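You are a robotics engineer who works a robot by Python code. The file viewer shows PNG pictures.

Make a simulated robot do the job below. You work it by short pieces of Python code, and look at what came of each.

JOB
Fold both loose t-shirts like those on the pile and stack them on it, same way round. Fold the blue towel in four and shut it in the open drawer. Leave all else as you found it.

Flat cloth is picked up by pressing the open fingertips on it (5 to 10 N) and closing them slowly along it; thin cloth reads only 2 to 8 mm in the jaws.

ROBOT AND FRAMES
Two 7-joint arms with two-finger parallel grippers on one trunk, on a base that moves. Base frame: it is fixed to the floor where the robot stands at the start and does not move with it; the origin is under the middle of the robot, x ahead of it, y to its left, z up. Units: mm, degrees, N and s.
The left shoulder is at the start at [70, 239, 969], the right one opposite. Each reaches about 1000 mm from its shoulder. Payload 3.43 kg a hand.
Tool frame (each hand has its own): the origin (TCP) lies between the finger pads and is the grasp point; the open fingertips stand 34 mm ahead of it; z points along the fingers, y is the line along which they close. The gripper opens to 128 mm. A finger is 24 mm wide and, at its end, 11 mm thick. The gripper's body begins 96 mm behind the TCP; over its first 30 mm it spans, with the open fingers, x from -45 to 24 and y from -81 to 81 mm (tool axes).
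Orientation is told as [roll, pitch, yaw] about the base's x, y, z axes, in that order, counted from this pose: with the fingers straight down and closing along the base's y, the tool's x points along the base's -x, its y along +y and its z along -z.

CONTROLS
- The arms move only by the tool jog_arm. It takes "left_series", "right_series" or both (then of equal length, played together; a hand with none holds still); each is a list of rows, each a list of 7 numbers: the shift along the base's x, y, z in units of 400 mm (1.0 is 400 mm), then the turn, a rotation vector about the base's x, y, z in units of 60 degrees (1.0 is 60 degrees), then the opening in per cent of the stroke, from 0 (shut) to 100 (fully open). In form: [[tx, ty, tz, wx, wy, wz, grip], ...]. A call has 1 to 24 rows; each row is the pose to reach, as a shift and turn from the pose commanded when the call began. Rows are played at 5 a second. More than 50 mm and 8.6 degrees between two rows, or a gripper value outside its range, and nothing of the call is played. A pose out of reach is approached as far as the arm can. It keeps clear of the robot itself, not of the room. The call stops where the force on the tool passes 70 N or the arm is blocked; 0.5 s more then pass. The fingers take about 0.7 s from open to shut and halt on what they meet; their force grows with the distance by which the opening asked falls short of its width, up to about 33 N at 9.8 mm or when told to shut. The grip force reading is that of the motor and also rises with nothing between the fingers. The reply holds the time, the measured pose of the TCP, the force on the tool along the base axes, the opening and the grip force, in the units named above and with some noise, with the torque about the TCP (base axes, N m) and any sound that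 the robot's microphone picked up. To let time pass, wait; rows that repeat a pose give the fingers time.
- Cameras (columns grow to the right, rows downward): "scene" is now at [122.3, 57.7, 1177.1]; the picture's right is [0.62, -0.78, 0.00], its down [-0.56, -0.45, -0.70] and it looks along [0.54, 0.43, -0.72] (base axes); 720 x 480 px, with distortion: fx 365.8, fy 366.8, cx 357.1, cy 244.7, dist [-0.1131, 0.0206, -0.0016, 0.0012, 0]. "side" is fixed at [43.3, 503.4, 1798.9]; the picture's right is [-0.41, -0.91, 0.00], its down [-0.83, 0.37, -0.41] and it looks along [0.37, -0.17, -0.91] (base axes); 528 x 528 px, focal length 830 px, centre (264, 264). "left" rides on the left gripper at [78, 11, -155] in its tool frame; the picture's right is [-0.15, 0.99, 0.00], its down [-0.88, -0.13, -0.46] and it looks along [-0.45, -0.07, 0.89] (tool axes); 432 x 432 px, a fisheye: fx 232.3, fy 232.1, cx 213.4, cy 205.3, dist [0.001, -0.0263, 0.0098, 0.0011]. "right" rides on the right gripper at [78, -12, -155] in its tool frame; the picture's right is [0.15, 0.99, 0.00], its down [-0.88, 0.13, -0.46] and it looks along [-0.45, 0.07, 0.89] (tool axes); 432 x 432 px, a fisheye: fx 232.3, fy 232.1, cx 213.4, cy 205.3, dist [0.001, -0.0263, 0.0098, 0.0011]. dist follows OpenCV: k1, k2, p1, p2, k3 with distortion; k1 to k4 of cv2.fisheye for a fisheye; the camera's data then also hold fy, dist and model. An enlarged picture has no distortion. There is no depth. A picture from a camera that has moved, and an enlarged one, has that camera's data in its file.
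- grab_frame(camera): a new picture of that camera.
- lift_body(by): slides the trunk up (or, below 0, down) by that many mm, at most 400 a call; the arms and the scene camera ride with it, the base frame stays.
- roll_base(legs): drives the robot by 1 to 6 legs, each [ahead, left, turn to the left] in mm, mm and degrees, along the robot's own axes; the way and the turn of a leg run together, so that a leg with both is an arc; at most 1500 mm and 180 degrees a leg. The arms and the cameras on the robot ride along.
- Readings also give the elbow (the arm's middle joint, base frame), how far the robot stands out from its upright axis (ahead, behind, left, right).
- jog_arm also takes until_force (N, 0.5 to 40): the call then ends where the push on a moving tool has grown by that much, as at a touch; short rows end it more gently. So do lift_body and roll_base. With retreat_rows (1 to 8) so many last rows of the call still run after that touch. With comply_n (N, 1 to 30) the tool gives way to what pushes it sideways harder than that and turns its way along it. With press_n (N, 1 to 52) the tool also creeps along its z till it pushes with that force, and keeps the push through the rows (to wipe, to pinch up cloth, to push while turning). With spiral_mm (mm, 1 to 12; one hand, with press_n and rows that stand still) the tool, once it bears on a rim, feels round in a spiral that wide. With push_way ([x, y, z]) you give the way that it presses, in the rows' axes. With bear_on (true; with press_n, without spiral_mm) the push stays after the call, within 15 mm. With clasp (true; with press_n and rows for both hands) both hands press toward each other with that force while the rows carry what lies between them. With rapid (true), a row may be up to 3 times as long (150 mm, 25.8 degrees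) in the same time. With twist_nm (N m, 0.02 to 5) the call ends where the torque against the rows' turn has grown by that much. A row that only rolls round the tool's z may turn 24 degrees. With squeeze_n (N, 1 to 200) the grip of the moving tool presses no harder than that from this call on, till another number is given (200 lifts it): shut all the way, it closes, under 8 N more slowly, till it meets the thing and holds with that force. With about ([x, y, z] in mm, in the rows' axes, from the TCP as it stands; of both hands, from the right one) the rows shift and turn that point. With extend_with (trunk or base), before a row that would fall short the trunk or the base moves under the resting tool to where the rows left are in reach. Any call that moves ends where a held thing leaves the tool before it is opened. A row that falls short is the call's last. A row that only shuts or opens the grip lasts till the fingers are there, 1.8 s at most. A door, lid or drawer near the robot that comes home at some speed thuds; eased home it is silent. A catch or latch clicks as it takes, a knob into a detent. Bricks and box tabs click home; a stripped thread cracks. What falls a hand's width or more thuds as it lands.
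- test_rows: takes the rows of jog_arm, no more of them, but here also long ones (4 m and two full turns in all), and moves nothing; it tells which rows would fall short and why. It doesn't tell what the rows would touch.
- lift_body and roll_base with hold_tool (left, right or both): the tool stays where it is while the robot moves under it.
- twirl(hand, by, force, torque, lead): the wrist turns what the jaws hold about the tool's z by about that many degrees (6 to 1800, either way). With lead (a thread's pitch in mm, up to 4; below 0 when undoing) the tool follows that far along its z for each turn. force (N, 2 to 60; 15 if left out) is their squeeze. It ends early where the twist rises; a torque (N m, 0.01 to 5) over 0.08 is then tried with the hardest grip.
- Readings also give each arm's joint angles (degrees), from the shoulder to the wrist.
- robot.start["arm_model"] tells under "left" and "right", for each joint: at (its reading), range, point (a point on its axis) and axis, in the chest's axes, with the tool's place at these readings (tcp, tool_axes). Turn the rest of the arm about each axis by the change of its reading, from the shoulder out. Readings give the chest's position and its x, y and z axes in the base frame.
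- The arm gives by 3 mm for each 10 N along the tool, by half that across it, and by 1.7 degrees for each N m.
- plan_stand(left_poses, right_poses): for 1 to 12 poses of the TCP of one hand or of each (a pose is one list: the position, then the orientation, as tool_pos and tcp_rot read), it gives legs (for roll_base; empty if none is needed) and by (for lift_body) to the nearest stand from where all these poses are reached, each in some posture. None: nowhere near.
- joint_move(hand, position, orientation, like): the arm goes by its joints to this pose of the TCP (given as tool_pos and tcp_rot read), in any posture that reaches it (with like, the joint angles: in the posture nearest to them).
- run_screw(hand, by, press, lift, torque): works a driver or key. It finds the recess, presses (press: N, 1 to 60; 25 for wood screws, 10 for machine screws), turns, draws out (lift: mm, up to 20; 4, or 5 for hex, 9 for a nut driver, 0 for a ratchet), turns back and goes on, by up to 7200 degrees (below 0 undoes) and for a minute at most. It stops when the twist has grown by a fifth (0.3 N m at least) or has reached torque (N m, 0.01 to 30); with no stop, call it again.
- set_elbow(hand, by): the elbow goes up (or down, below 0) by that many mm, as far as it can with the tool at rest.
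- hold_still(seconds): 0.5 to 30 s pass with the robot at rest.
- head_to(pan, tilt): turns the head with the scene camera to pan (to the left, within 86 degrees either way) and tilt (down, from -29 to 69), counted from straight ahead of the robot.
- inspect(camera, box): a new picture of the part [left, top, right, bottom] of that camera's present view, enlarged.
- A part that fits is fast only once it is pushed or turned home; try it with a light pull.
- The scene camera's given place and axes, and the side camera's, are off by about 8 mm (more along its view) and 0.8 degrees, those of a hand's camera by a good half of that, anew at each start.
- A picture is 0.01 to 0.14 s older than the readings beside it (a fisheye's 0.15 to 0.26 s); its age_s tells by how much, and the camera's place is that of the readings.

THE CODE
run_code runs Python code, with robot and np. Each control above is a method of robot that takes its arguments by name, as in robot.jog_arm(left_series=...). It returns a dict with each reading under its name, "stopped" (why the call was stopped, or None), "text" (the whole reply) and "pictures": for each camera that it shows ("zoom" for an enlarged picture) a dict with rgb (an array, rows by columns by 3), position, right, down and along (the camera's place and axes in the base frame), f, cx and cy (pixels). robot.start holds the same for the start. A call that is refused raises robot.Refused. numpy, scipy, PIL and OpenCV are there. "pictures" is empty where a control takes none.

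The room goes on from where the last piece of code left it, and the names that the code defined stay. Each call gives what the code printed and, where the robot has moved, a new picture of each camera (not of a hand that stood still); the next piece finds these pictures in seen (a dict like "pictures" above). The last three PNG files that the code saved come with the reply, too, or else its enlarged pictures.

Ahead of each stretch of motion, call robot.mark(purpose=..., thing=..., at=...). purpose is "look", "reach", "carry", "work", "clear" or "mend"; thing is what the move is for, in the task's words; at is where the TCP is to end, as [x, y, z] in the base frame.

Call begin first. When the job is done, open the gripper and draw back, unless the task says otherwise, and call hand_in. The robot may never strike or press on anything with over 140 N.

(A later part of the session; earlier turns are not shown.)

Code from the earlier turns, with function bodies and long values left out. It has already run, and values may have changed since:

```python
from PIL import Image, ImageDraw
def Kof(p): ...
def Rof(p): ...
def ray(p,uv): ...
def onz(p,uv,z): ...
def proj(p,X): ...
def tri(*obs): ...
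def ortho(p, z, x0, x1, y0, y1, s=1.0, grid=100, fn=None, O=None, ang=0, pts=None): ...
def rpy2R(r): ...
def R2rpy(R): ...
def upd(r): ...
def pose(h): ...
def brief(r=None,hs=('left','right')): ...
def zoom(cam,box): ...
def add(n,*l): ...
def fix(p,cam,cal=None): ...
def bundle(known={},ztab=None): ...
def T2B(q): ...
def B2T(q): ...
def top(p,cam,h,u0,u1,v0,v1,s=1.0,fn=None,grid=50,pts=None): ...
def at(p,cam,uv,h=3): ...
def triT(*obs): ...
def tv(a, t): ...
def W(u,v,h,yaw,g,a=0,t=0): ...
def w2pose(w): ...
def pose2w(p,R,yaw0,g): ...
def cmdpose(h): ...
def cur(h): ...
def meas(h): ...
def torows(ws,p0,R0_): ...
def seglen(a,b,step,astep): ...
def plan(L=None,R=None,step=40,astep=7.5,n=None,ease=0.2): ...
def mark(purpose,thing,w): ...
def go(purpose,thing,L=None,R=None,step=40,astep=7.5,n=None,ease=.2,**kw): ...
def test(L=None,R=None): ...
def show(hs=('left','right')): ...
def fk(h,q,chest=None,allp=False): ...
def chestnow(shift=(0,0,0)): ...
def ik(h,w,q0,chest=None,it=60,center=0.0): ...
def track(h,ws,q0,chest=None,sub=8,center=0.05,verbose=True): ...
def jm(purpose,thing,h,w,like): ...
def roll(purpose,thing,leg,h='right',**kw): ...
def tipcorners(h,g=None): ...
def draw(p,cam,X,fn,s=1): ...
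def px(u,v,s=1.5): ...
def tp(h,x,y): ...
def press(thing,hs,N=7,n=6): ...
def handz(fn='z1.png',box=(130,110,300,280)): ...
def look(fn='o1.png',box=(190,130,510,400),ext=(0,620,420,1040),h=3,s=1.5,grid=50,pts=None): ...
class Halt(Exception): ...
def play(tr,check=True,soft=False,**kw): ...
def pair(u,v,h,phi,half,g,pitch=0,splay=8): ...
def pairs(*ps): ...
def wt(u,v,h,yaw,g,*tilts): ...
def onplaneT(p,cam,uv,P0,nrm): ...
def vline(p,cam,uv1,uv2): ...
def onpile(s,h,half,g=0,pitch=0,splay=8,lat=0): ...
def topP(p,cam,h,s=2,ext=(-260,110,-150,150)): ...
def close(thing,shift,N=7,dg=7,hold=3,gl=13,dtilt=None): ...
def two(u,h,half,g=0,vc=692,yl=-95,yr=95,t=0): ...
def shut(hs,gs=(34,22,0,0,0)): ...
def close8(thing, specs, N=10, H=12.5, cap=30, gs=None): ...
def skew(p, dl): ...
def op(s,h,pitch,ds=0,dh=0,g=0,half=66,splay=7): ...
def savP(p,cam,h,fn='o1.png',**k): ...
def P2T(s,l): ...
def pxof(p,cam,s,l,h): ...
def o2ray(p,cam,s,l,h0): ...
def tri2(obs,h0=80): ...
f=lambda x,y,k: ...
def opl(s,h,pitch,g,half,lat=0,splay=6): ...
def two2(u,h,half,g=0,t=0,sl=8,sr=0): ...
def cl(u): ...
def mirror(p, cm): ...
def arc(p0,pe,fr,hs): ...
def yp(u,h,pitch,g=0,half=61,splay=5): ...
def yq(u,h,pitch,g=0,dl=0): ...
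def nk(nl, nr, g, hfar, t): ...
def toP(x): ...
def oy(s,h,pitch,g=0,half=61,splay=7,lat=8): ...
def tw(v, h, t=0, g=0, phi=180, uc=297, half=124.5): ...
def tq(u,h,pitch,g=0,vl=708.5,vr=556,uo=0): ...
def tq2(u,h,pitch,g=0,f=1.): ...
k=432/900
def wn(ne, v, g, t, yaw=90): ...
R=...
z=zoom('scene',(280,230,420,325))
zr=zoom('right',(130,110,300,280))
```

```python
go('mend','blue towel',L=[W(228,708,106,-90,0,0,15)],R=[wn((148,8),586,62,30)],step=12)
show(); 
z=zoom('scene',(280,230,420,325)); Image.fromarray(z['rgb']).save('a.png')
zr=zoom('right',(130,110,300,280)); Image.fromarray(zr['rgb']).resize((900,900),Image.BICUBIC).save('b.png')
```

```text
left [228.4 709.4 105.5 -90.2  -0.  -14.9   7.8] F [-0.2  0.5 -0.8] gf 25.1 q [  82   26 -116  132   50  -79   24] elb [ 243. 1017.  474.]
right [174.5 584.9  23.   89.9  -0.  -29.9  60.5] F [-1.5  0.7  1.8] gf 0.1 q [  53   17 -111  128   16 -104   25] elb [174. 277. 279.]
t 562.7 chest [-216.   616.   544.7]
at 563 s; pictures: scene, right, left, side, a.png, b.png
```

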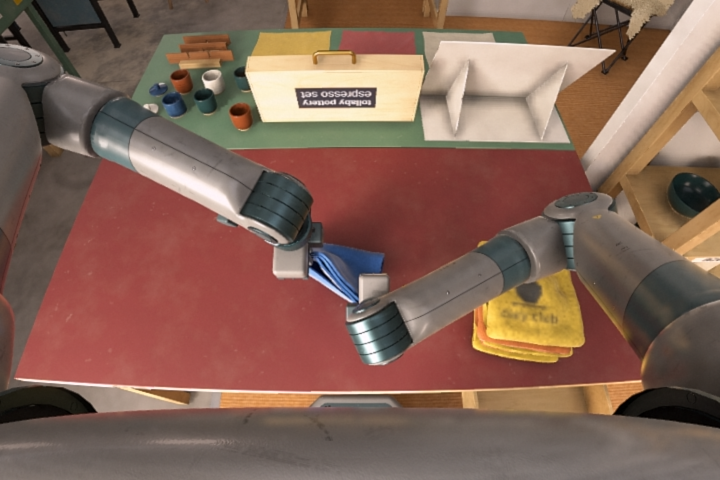

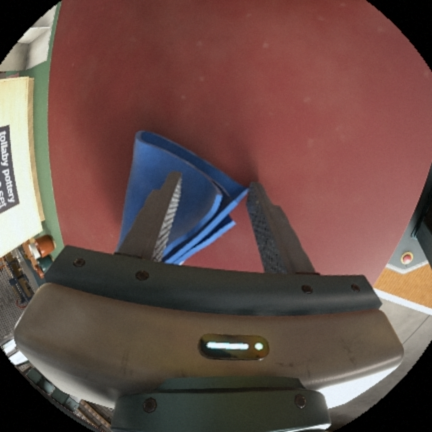

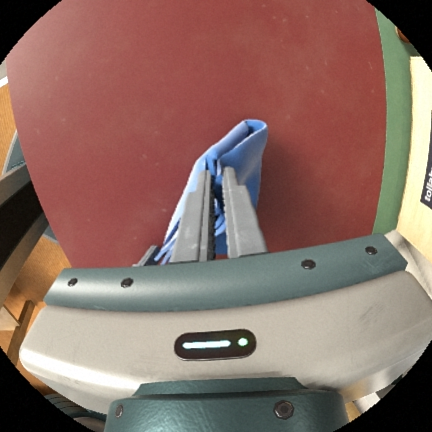

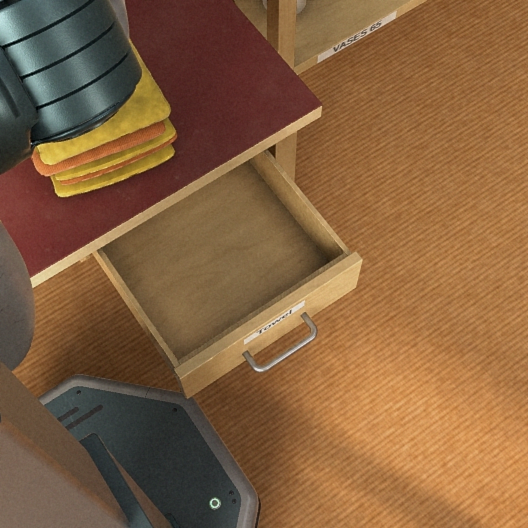

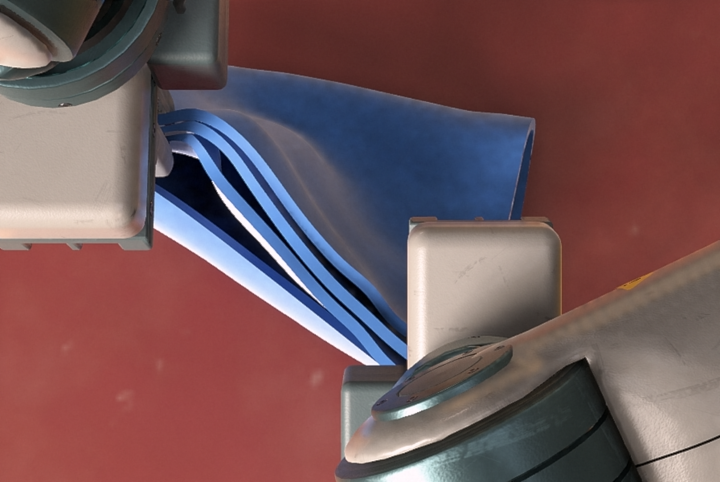

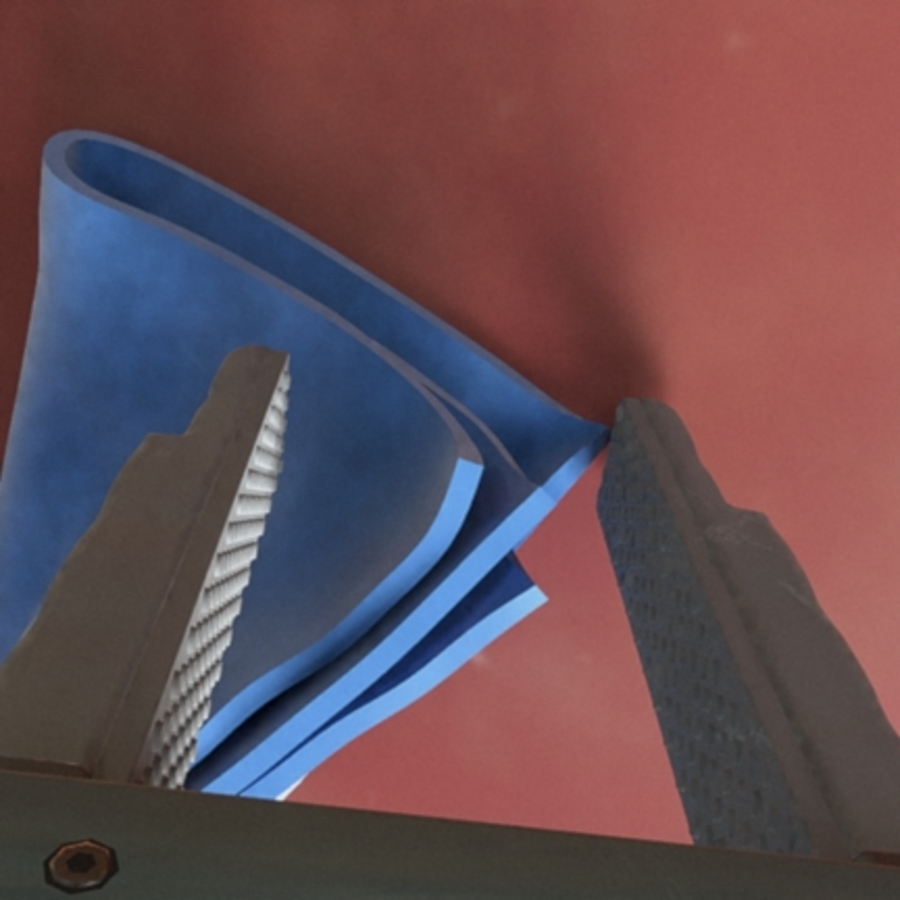

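```python
for nm,uv in [('bottom corner',(612,430)),('b edge',(556,500)),('b edge3',(300,785)),('L3 corner',(540,593)),('L2 corner',(548,492)),('L1 corner',(470,461)),('spine',(45,150)),('near tip',(622,398)),('near tip2',(598,500)),('far tip',(290,355))]:
    print(nm,[at(zr,'right',(uv[0]*k,uv[1]*k),h).round(0) for h in (2,8,14,20,30,40)])
for uv in [(160,195),(250,260),(320,315),(380,360),(400,360),(406,345),(406,325)]:
    print(uv,[at(z,'scene',uv,h).round(0) for h in (5,15,25,40,60)])
zl=zoom('left',(130,110,300,280)); Image.fromarray(zl['rgb']).resize((900,900),Image.BICUBIC).save('c.png')
zl2=zoom('left',(140,215,210,285)); Image.fromarray(zl2['rgb']).resize((900,900),Image.BICUBIC).save('d.png')
```

```text
bottom corner [array([149., 582.,   2.]), array([148., 580.,   8.]), array([146., 578.,  14.]), array([144., 575.,  20.]), array([141., 571.,  30.]), array([138., 568.,  40.])]
b edge [array([158., 600.,   2.]), array([156., 597.,   8.]), array([153., 595.,  14.]), array([151., 592.,  20.]), array([148., 587.,  30.]), array([145., 582.,  40.])]
b edge3 [array([210., 703.,   2.]), array([206., 697.,   8.]), array([203., 691.,  14.]), array([199., 685.,  20.]), array([193., 675.,  30.]), array([187., 665.,  40.])]
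L3 corner [array([157., 622.,   2.]), array([155., 618.,   8.]), array([153., 615.,  14.]), array([151., 611.,  20.]), array([147., 605.,  30.]), array([144., 599.,  40.])]
L2 corner [array([160., 599.,   2.]), array([157., 596.,   8.]), array([155., 594.,  14.]), array([153., 591.,  20.]), array([150., 586.,  30.]), array([146., 581.,  40.])]
L1 corner [array([178., 599.,   2.]), array([175., 596.,   8.]), array([172., 593.,  14.]), array([170., 590.,  20.]), array([165., 585.,  30.]), array([161., 581.,  40.])]
spine [array([299., 560.,   2.]), array([293., 559.,   8.]), array([286., 557.,  14.]), array([280., 555.,  20.]), array([269., 553.,  30.]), array([258., 550.,  40.])]
near tip [array([149., 576.,   2.]), array([147., 573.,   8.]), array([145., 571.,  14.]), array([144., 569.,  20.]), array([141., 566.,  30.]), array([138., 562.,  40.])]
near tip2 [array([149., 597.,   2.]), array([147., 594.,   8.]), array([145., 592.,  14.]), array([144., 589.,  20.]), array([141., 584.,  30.]), array([138., 579.,  40.])]
far tip [array([225., 589.,   2.]), array([221., 587.,   8.]), array([217., 584.,  14.]), array([212., 582.,  20.]), array([206., 577.,  30.]), array([199., 573.,  40.])]
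(160, 195) [array([252., 715.,   5.]), array([247., 714.,  15.]), array([242., 713.,  25.]), array([235., 710.,  40.]), array([225., 708.,  60.])]
(250, 260) [array([221., 675.,   5.]), array([217., 674.,  15.]), array([212., 674.,  25.]), array([206., 672.,  40.]), array([197., 671.,  60.])]
(320, 315) [array([196., 645.,   5.]), array([192., 645.,  15.]), array([188., 644.,  25.]), array([182., 644.,  40.]), array([174., 643.,  60.])]
(380, 360) [array([176., 620.,   5.]), array([172., 620.,  15.]), array([168., 620.,  25.]), array([163., 620.,  40.]), array([155., 619.,  60.])]
(400, 360) [array([176., 612.,   5.]), array([172., 612.,  15.]), array([168., 612.,  25.]), array([163., 612.,  40.]), array([155., 612.,  60.])]
(406, 345) [array([182., 609.,   5.]), array([179., 609.,  15.]), array([175., 609.,  25.]), array([169., 609.,  40.]), array([161., 609.,  60.])]
(406, 325) [array([191., 609.,   5.]), array([187., 609.,  15.]), array([183., 609.,  25.]), array([177., 609.,  40.]), array([169., 609.,  60.])]
at 563 s; pictures: c.png, d.png
```

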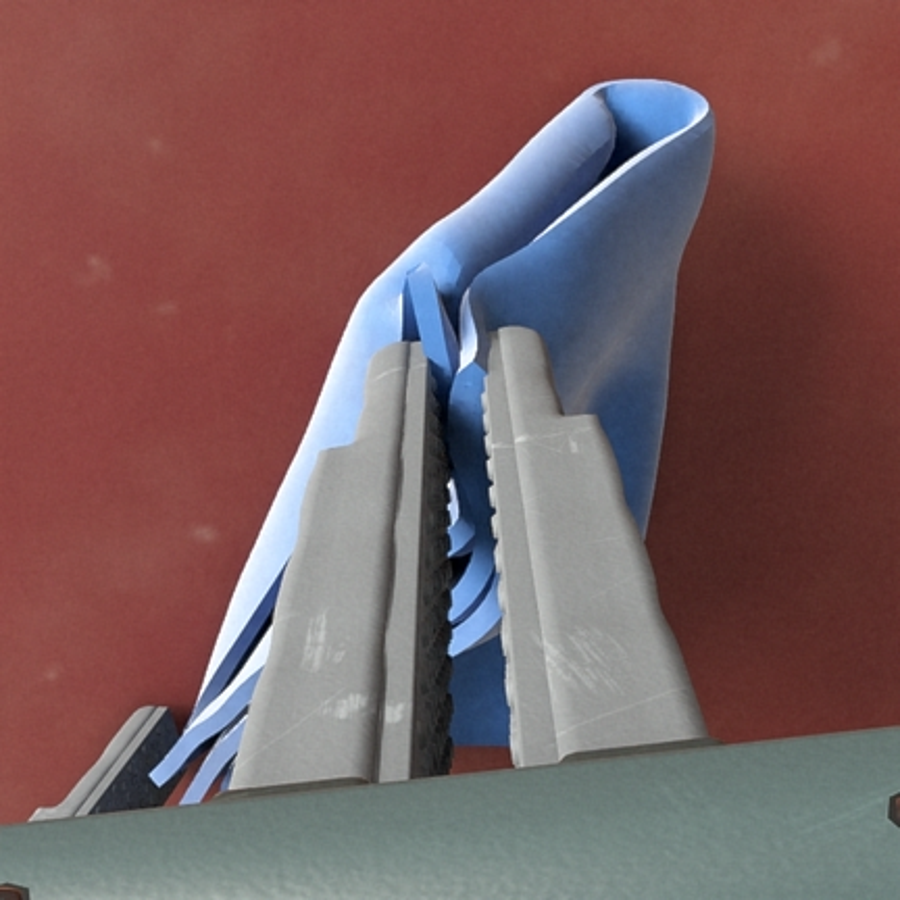

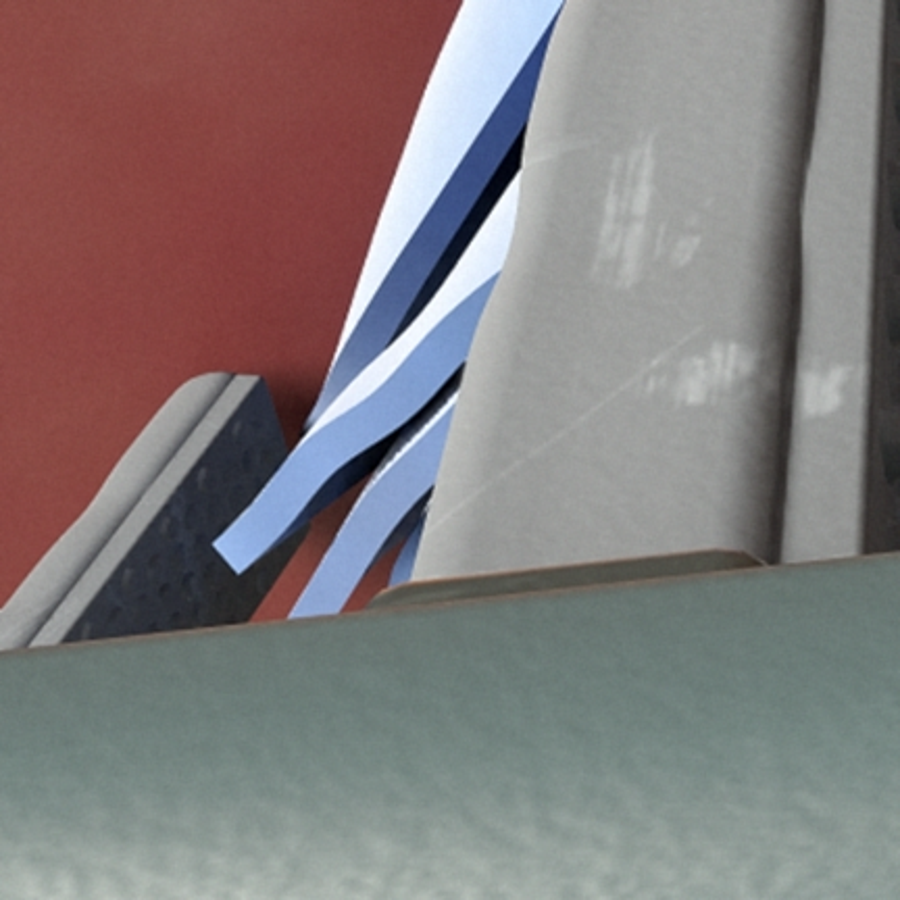

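```python
L=[W(228,708,106,-90,0,0,15),W(222,716,85,-90,0,0,18),W(208,728,50,-90,0,0,24),W(196,736,22,-90,0,0,30),W(188,737,16,-90,0,0,32)]
R=[W(168,584,48,90,62,0,28),W(185,582,75,90,60,0,20),W(225,582,88,90,58,0,10),W(262,584,84,90,56,0,0),W(280,586,76,90,56,180,6)]
go('mend','blue towel',L=L,R=R,step=18)
L=[W(182,737,21,-90,24,0,30),W(170,737,27,-90,40,0,26),W(172,737,55,-90,50,0,18),W(225,735,80,-90,56,0,5),W(285,732,76,-90,56,180,6)]
go('mend','blue towel',L=L,step=22)
show(); 
z=look('o1.png',(270,200,450,320),(100,380,490,830),8,2.5,20); handz('z1.png',(100,70,340,290))
```

```text
left [285.4 733.8  75.5 -90.1   0.    6.   57. ] F [-0.3  0.4  0.3] gf 0.1 q [  82   29 -111  107   81  -70  -10] elb [ 233. 1036.  473.]
right [279.5 585.9  75.9  89.6  -0.3   6.2  57.5] F [-0.3 -0.4  0.4] gf 0.0 q [ 65  20 -88 101  71 -90  -9] elb [223. 259. 365.]
t 568.3 chest [-215.1  616.3  545. ]
at 568 s; pictures: scene, right, left, side, o1.png, z1.png
```

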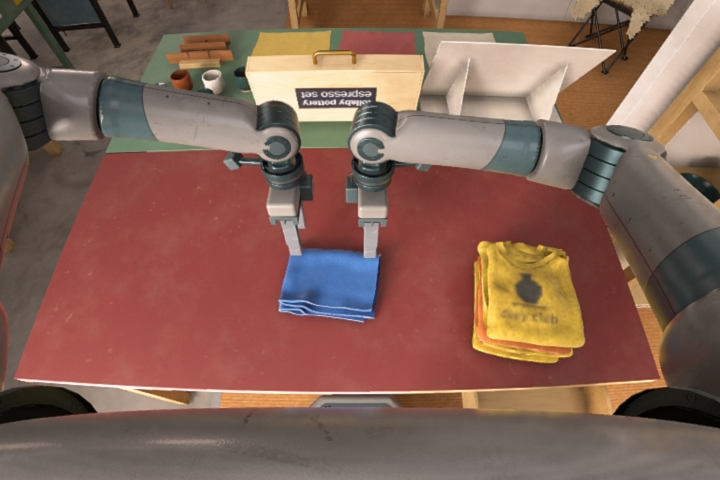

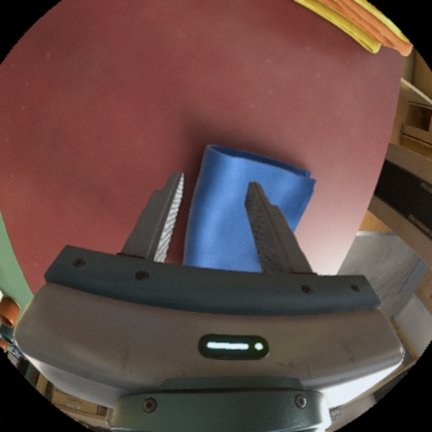

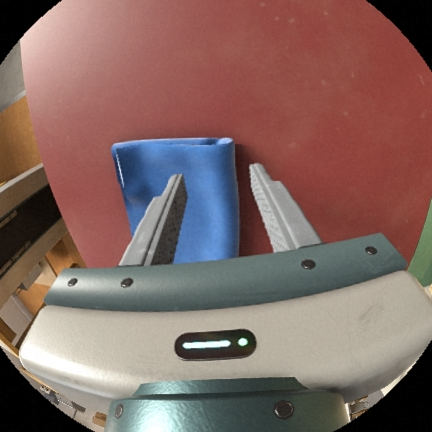

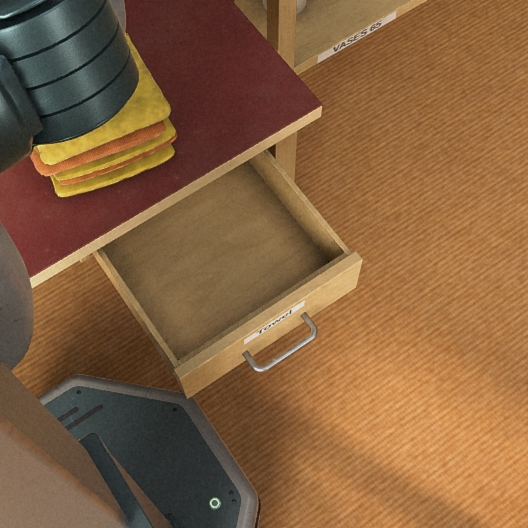

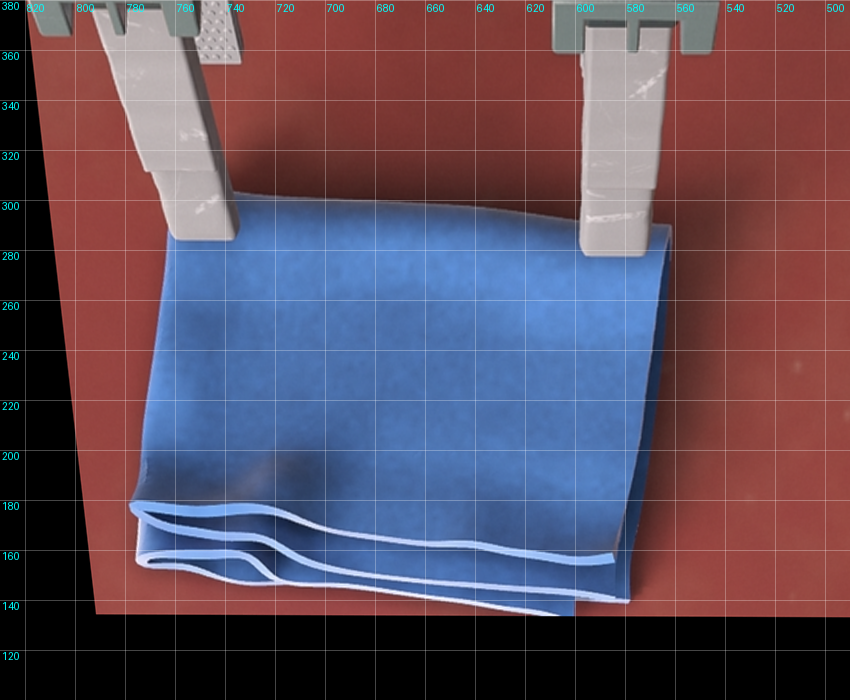

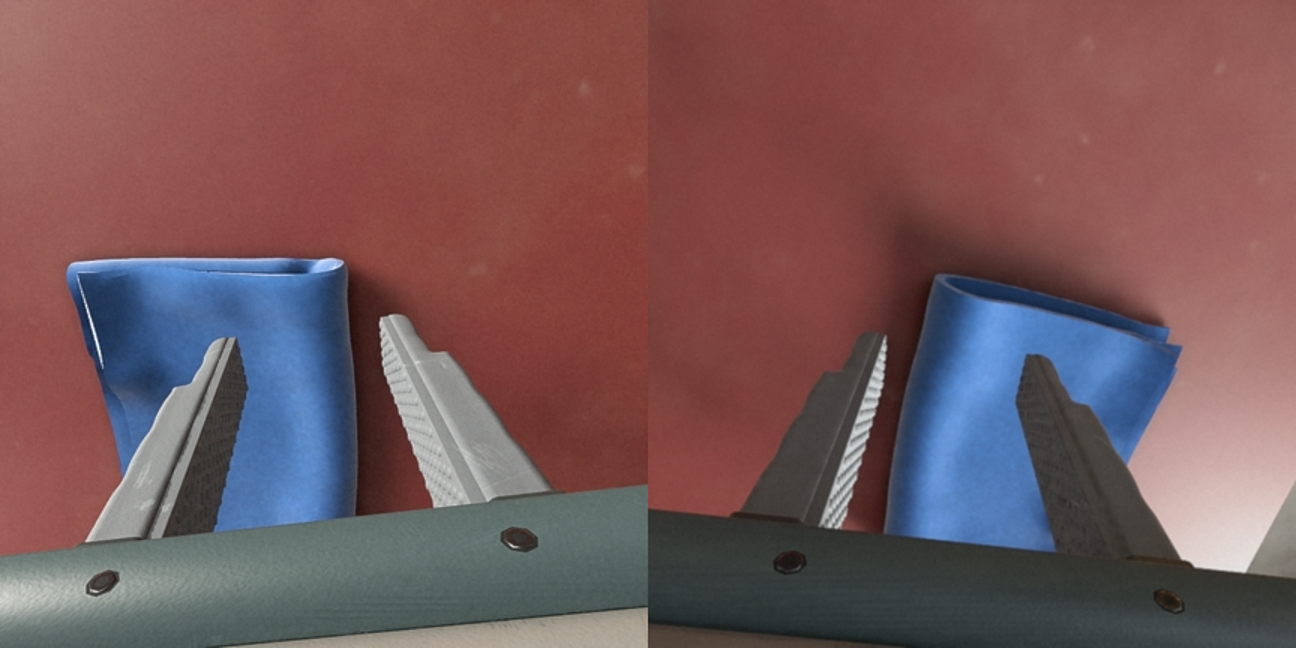

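```python
z=zoom('scene',(268,235,398,330)); Image.fromarray(z['rgb']).resize((1080,int(1080*z['rgb'].shape[0]/z['rgb'].shape[1])),Image.BICUBIC).save('a.png'); print(z['rgb'].shape)
zr=zoom('right',(170,120,330,280)); Image.fromarray(zr['rgb']).resize((864,864),Image.BICUBIC).save('b.png')
zl=zoom('left',(100,110,260,270)); Image.fromarray(zl['rgb']).resize((864,864),Image.BICUBIC).save('c.png')
```

```text
(482, 720, 3)
at 568 s; pictures: a.png, b.png, c.png
```

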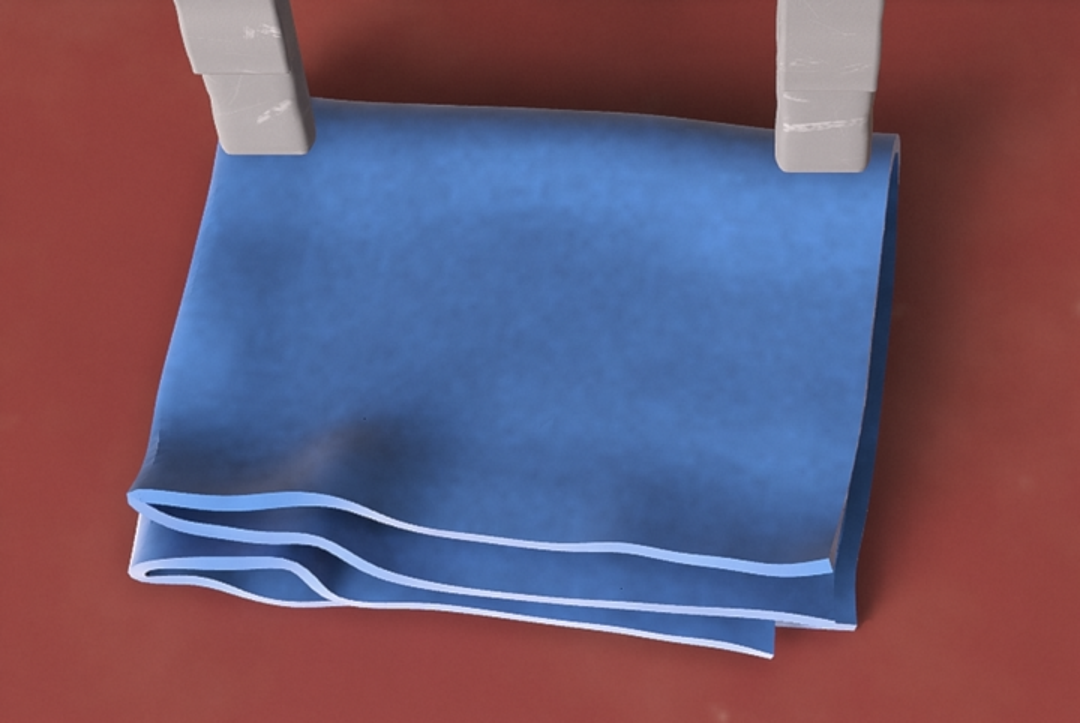

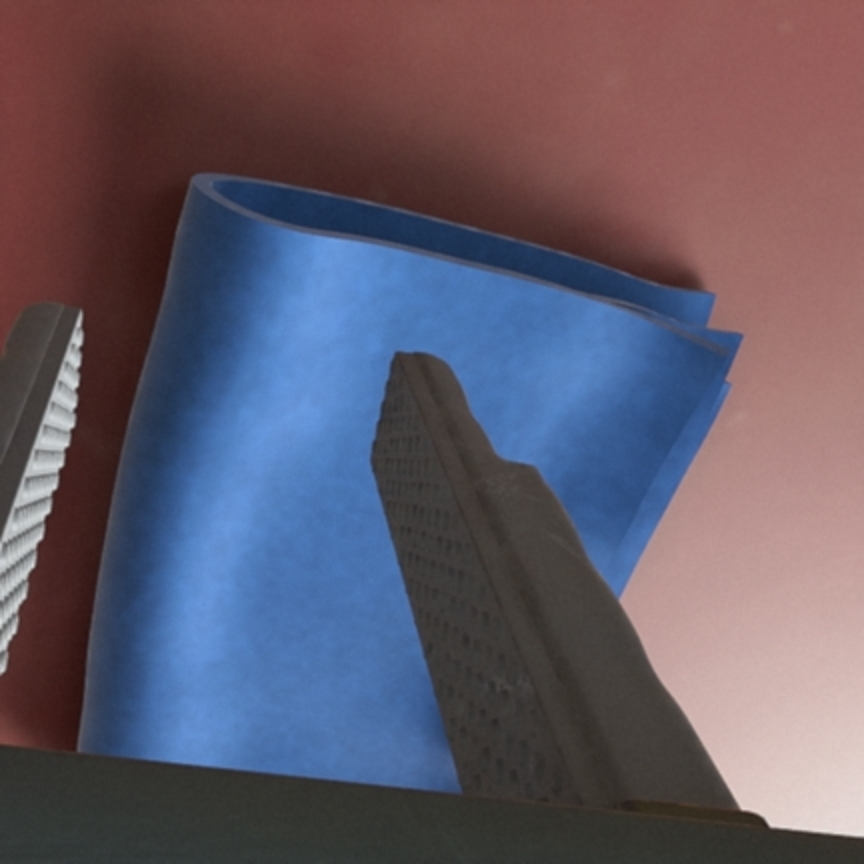

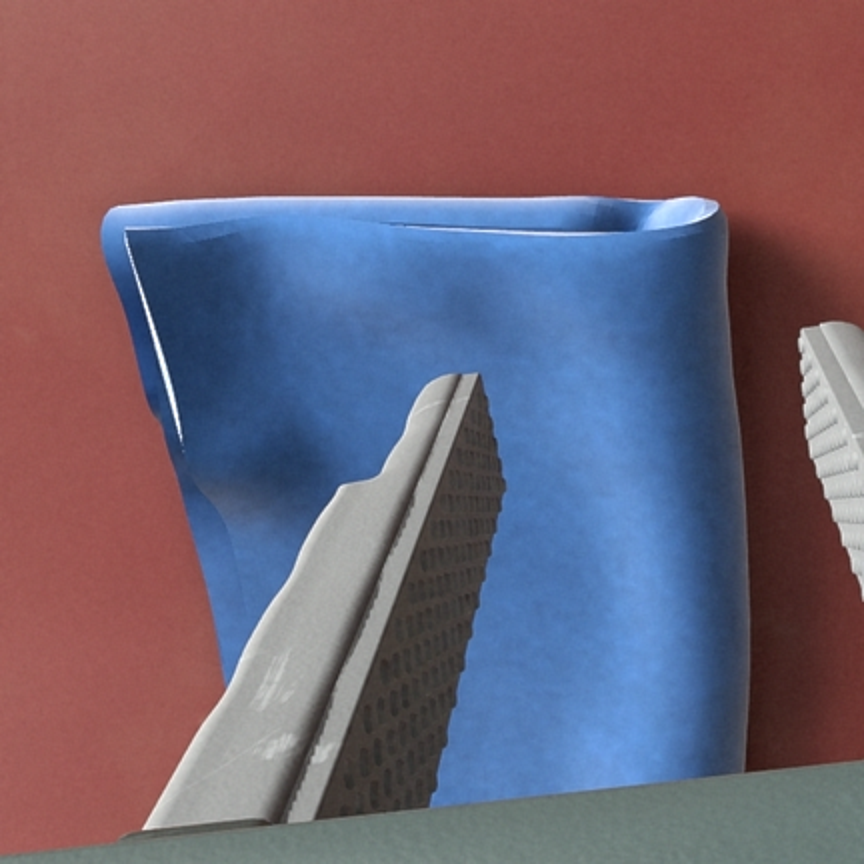

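```python
print('spine R',triT((z,'scene',(898/1.5,140/1.5)),(zr,'right',(197/2,180/2))))
print('L1 cornerR',triT((z,'scene',(831/1.5,565/1.5)),(zr,'right',(727/2,353/2))))
print('L2 cornerR',triT((z,'scene',(835/1.5,622/1.5)),(zr,'right',(742/2,335/2))))
print('L4 cornerR',triT((z,'scene',(857/1.5,627/1.5)),(zr,'right',(714/2,294/2))))
print('L3 cornerR',triT((z,'scene',(773/1.5,655/1.5)),(zr,'right',(731/2,383/2))))
for uv in [(196,180),(150,350),(110,520),(80,740)]: print('R',at(zr,'right',np.array(uv)/2,13).round(0))
for uv in [(722,205),(737,380),(748,560),(746,760),(610,200),(105,212)]: print('L',at(zl,'left',np.array(uv)/2,13).round(0))
for uv in [(315,98),(500,107),(650,115),(775,128),(898,134)]: print('S',at(z,'scene',np.array(uv)/1.5,20).round(0))
```

```text
spine R (array([283.7, 561.6,  15.3]), [0.5, 0.5])
L1 cornerR (array([149.7, 585.2,  28.5]), [0.1, 0.1])
L2 cornerR (array([138.4, 584.1,  15.6]), [0.2, 0.2])
L4 cornerR (array([141.3, 577.7,   2.5]), [0.2, 0.2])
L3 cornerR (array([131.5, 600.2,   8.5]), [0.2, 0.2])
R [283. 562.  13.]
R [289. 604.  13.]
R [295. 652.  13.]
R [296. 727.  13.]
L [300. 757.  13.]
L [299. 715.  13.]
L [297. 665.  13.]
L [290. 599.  13.]
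L [275. 761.  13.]
L [155. 773.  13.]
S [296. 733.  20.]
S [293. 678.  20.]
S [290. 635.  20.]
S [286. 598.  20.]
S [283. 562.  20.]
at 568 s; pictures: none, as the robot has not moved
```

```python
a=175.5
L=[W(286,733,45,-93,54,a,10),W(281,734,14,-94.5,48,a,12)]
R=[W(276,598,45,87,54,a,10),W(270,601,14,85.5,48,a,12)]
go('reach','blue towel',L=L,R=R,step=18)
press('blue towel',['left','right'],N=7,n=5)
show(); handz('z1.png',(120,80,320,280))
```

```text
left [280.1 735.8   8.6 -94.4   1.1  12.1  47. ] F [ 0.6 -0.4  4.6] gf 0.4 q [  76   26 -112   95   85  -68  -23] elb [ 234. 1012.  429.]
right [269.1 600.2   8.7  85.4   0.8  12.3  47.5] F [ 0.5 -0.9  3.8] gf 0.1 q [ 59  17 -88  90  72 -86 -12] elb [209. 283. 326.]
t 571.6 chest [-215.3  616.   544.9]
at 572 s; pictures: scene, right, left, side, z1.png
```

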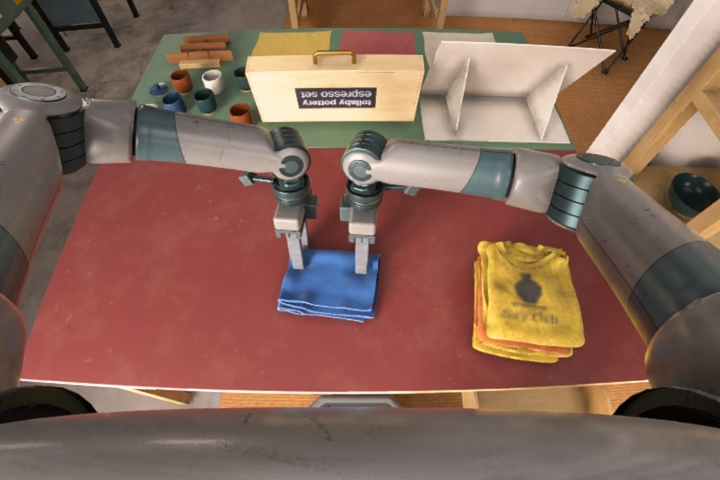

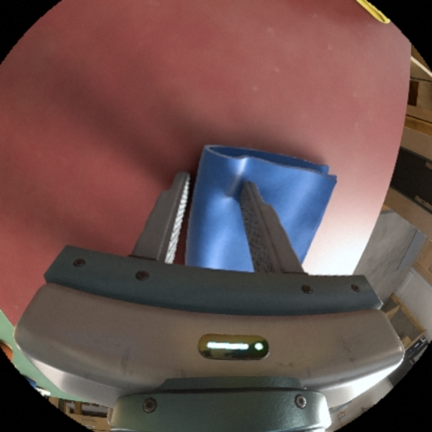

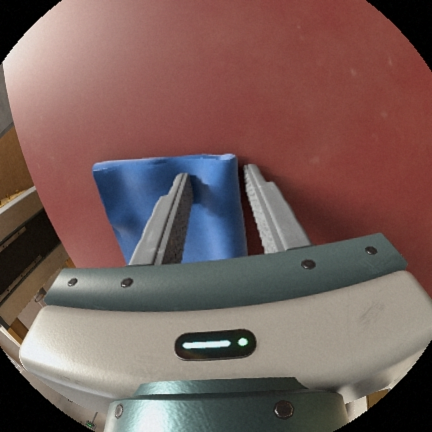

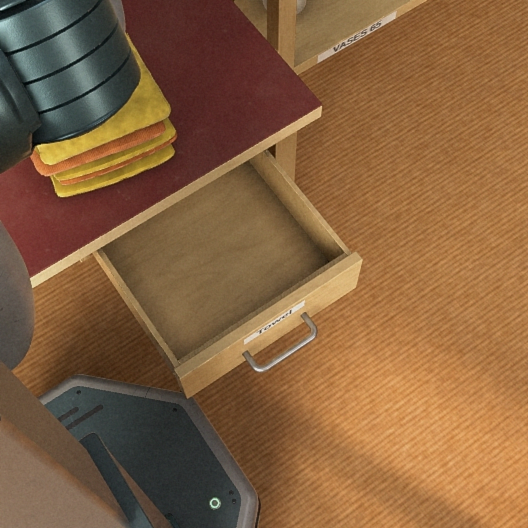

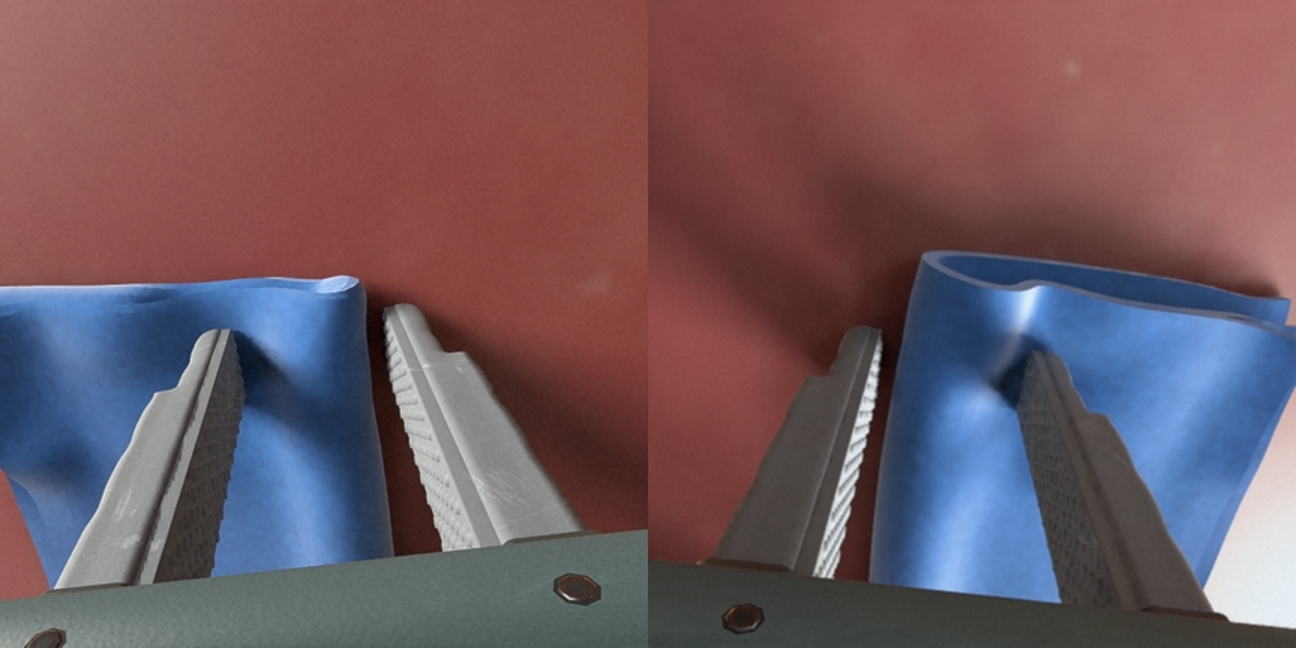

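```python
d=(np.cos(np.radians(a)),np.sin(np.radians(a)))
r=close8('blue towel',{'left':d,'right':d},N=10,H=13,cap=28,gs=[47,40,33,26,19,12,0,0])
show()
l=cur('left'); r_=cur('right')
L=[W(l[0]-4,l[1],35,-94.5,0,a,22),W(l[0]-18,l[1],70,-94,0,a,14)]
R=[W(r_[0]-4,r_[1],35,85.5,0,a,22),W(r_[0]-16,r_[1],70,86,0,a,14)]
go('carry','blue towel',L=L,R=R,step=20)
show(); handz('z1.png',(120,80,320,280))
z=zoom('scene',(268,225,398,330)); Image.fromarray(z['rgb']).save('a.png')
```

```text
left [262.  736.3   9.4 -94.4   1.9  27.6  12.5] F [ 2.1 -2.3  7.3] gf 30.2 q [  72   22 -109   82  100  -78  -36] elb [237. 986. 407.]
right [249.6 602.7   9.1  85.2   2.2  28.   13.5] F [ 2.5 -0.7  7. ] gf 31.6 q [ 58  14 -85  78  86 -91 -22] elb [207. 306. 316.]
t 574.0 chest [-215.4  615.9  544.9]
left [242.3 736.9  70.  -93.9   1.3  14.1  11.2] F [-0.4 -1.   0.2] gf 26.3 q [  80   29 -111  106   88  -72  -16] elb [ 233. 1033.  462.]
right [232.6 602.5  69.4  86.3   0.8  14.   12. ] F [-0.3 -0.1 -0.5] gf 26.8 q [ 61  18 -86 101  76 -91  -5] elb [215. 270. 344.]
t 576.1 chest [-215.1  616.2  545.4]
at 576 s; pictures: scene, right, left, side, z1.png, a.png
```

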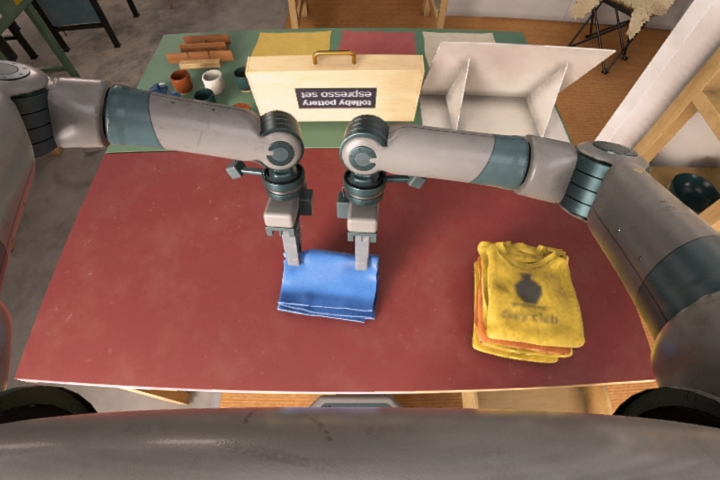

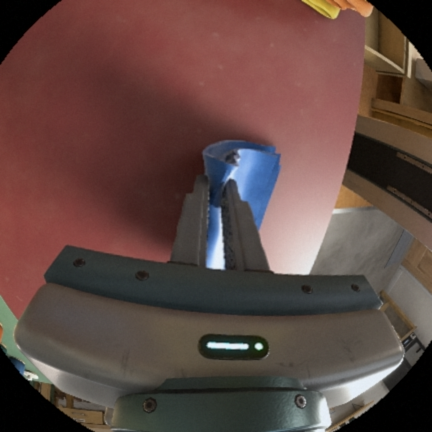

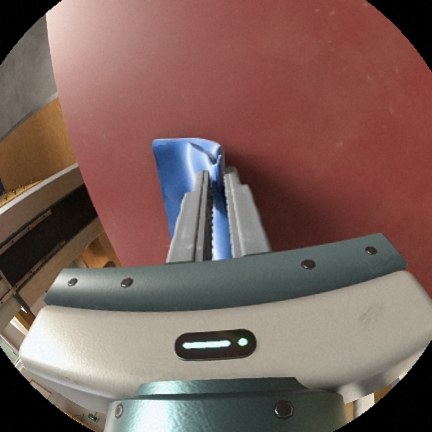

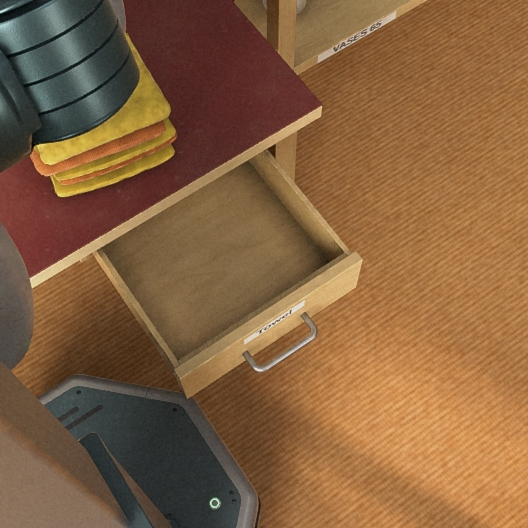

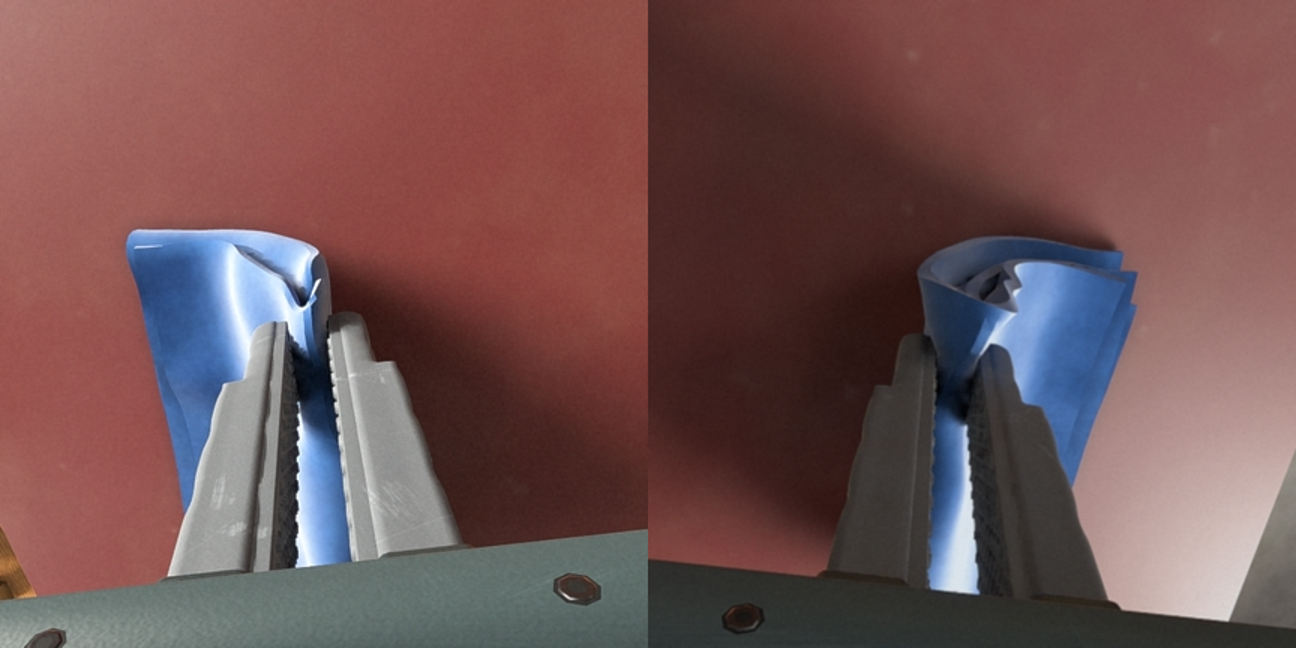

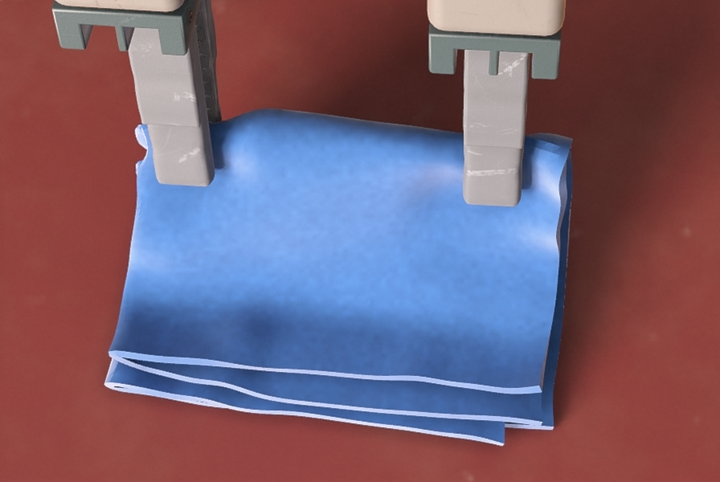

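```python
l=cur('left'); r_=cur('right'); half=np.linalg.norm(l[:2]-r_[:2])/2; print(half)
print(pair(1,1,1,86,half,0,pitch=10,splay=0))
L,R=pairs(pair(212,668,112,87,half,0,pitch=10,splay=0),pair(178,658,146,89,half,0,pitch=6,splay=0),pair(140,642,156,90,half,0,pitch=4,splay=0))
go('carry','blue towel',L=L,R=R,step=22)
show(); handz('z1.png',(120,80,320,280))
z=zoom('scene',(268,240,428,360)); Image.fromarray(z['rgb']).save('a.png')
```

```text
67.00393414138854
(array([  5.7,  67.8,   1. , -94. ,   0.7,  10. ,   0. ]), array([ -3.7, -65.8,   1. ,  86. ,   0.7,  10. ,   0. ]))
Traceback (most recent call last):
  File "code196", line 4, in <module>
    go('carry','blue towel',L=L,R=R,step=22)
    ~~^^^^^^^^^^^^^^^^^^^^^^^^^^^^^^^^^^^^^^
  File "code13", line 62, in go
    mark(purpose,thing,(R if R is not None else L)[-1])
    ~~~~^^^^^^^^^^^^^^^^^^^^^^^^^^^^^^^^^^^^^^^^^^^^^^^
  File "code13", line 60, in mark
    def mark(purpose,thing,w): robot.mark(purpose=purpose,thing=thing,at=[round(float(x),1) for x in w2pose(w)[0]])
                                                                                                     ~~~~~~^^^
  File "code13", line 9, in w2pose
    Rt=Rot.from_rotvec(np.radians([w[4],w[5],0])).as_matrix()@Rot.from_euler('z',w[3],degrees=True).as_matrix()@R0
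                                   ~^^^
IndexError: string index out of range
at 576 s; pictures: none, as the robot has not moved
```

```python
go('carry','blue towel',**pairs(pair(212,668,112,87,half,0,pitch=10,splay=0),pair(178,658,146,89,half,0,pitch=6,splay=0),pair(140,642,156,90,half,0,pitch=4,splay=0)),step=22)
show(); handz('z1.png',(120,80,320,280))
z=zoom('scene',(268,240,428,360)); Image.fromarray(z['rgb']).save('a.png')
```

```text
left [139.4 710.1 155.6 -90.1   0.3   4.3  11. ] F [ 0.2 -0.7 -0.3] gf 26.1 q [  86   28 -109  136   76  -77   20] elb [ 243. 1026.  501.]
right [139.7 573.9 155.7  89.9  -0.2   4.   12. ] F [0.4 0.2 0. ] gf 26.3 q [  65   22  -86  132   72 -100   18] elb [221. 247. 370.]
t 578.7 chest [-215.6  616.1  545.3]
at 579 s; pictures: scene, right, left, side, z1.png, a.png
```

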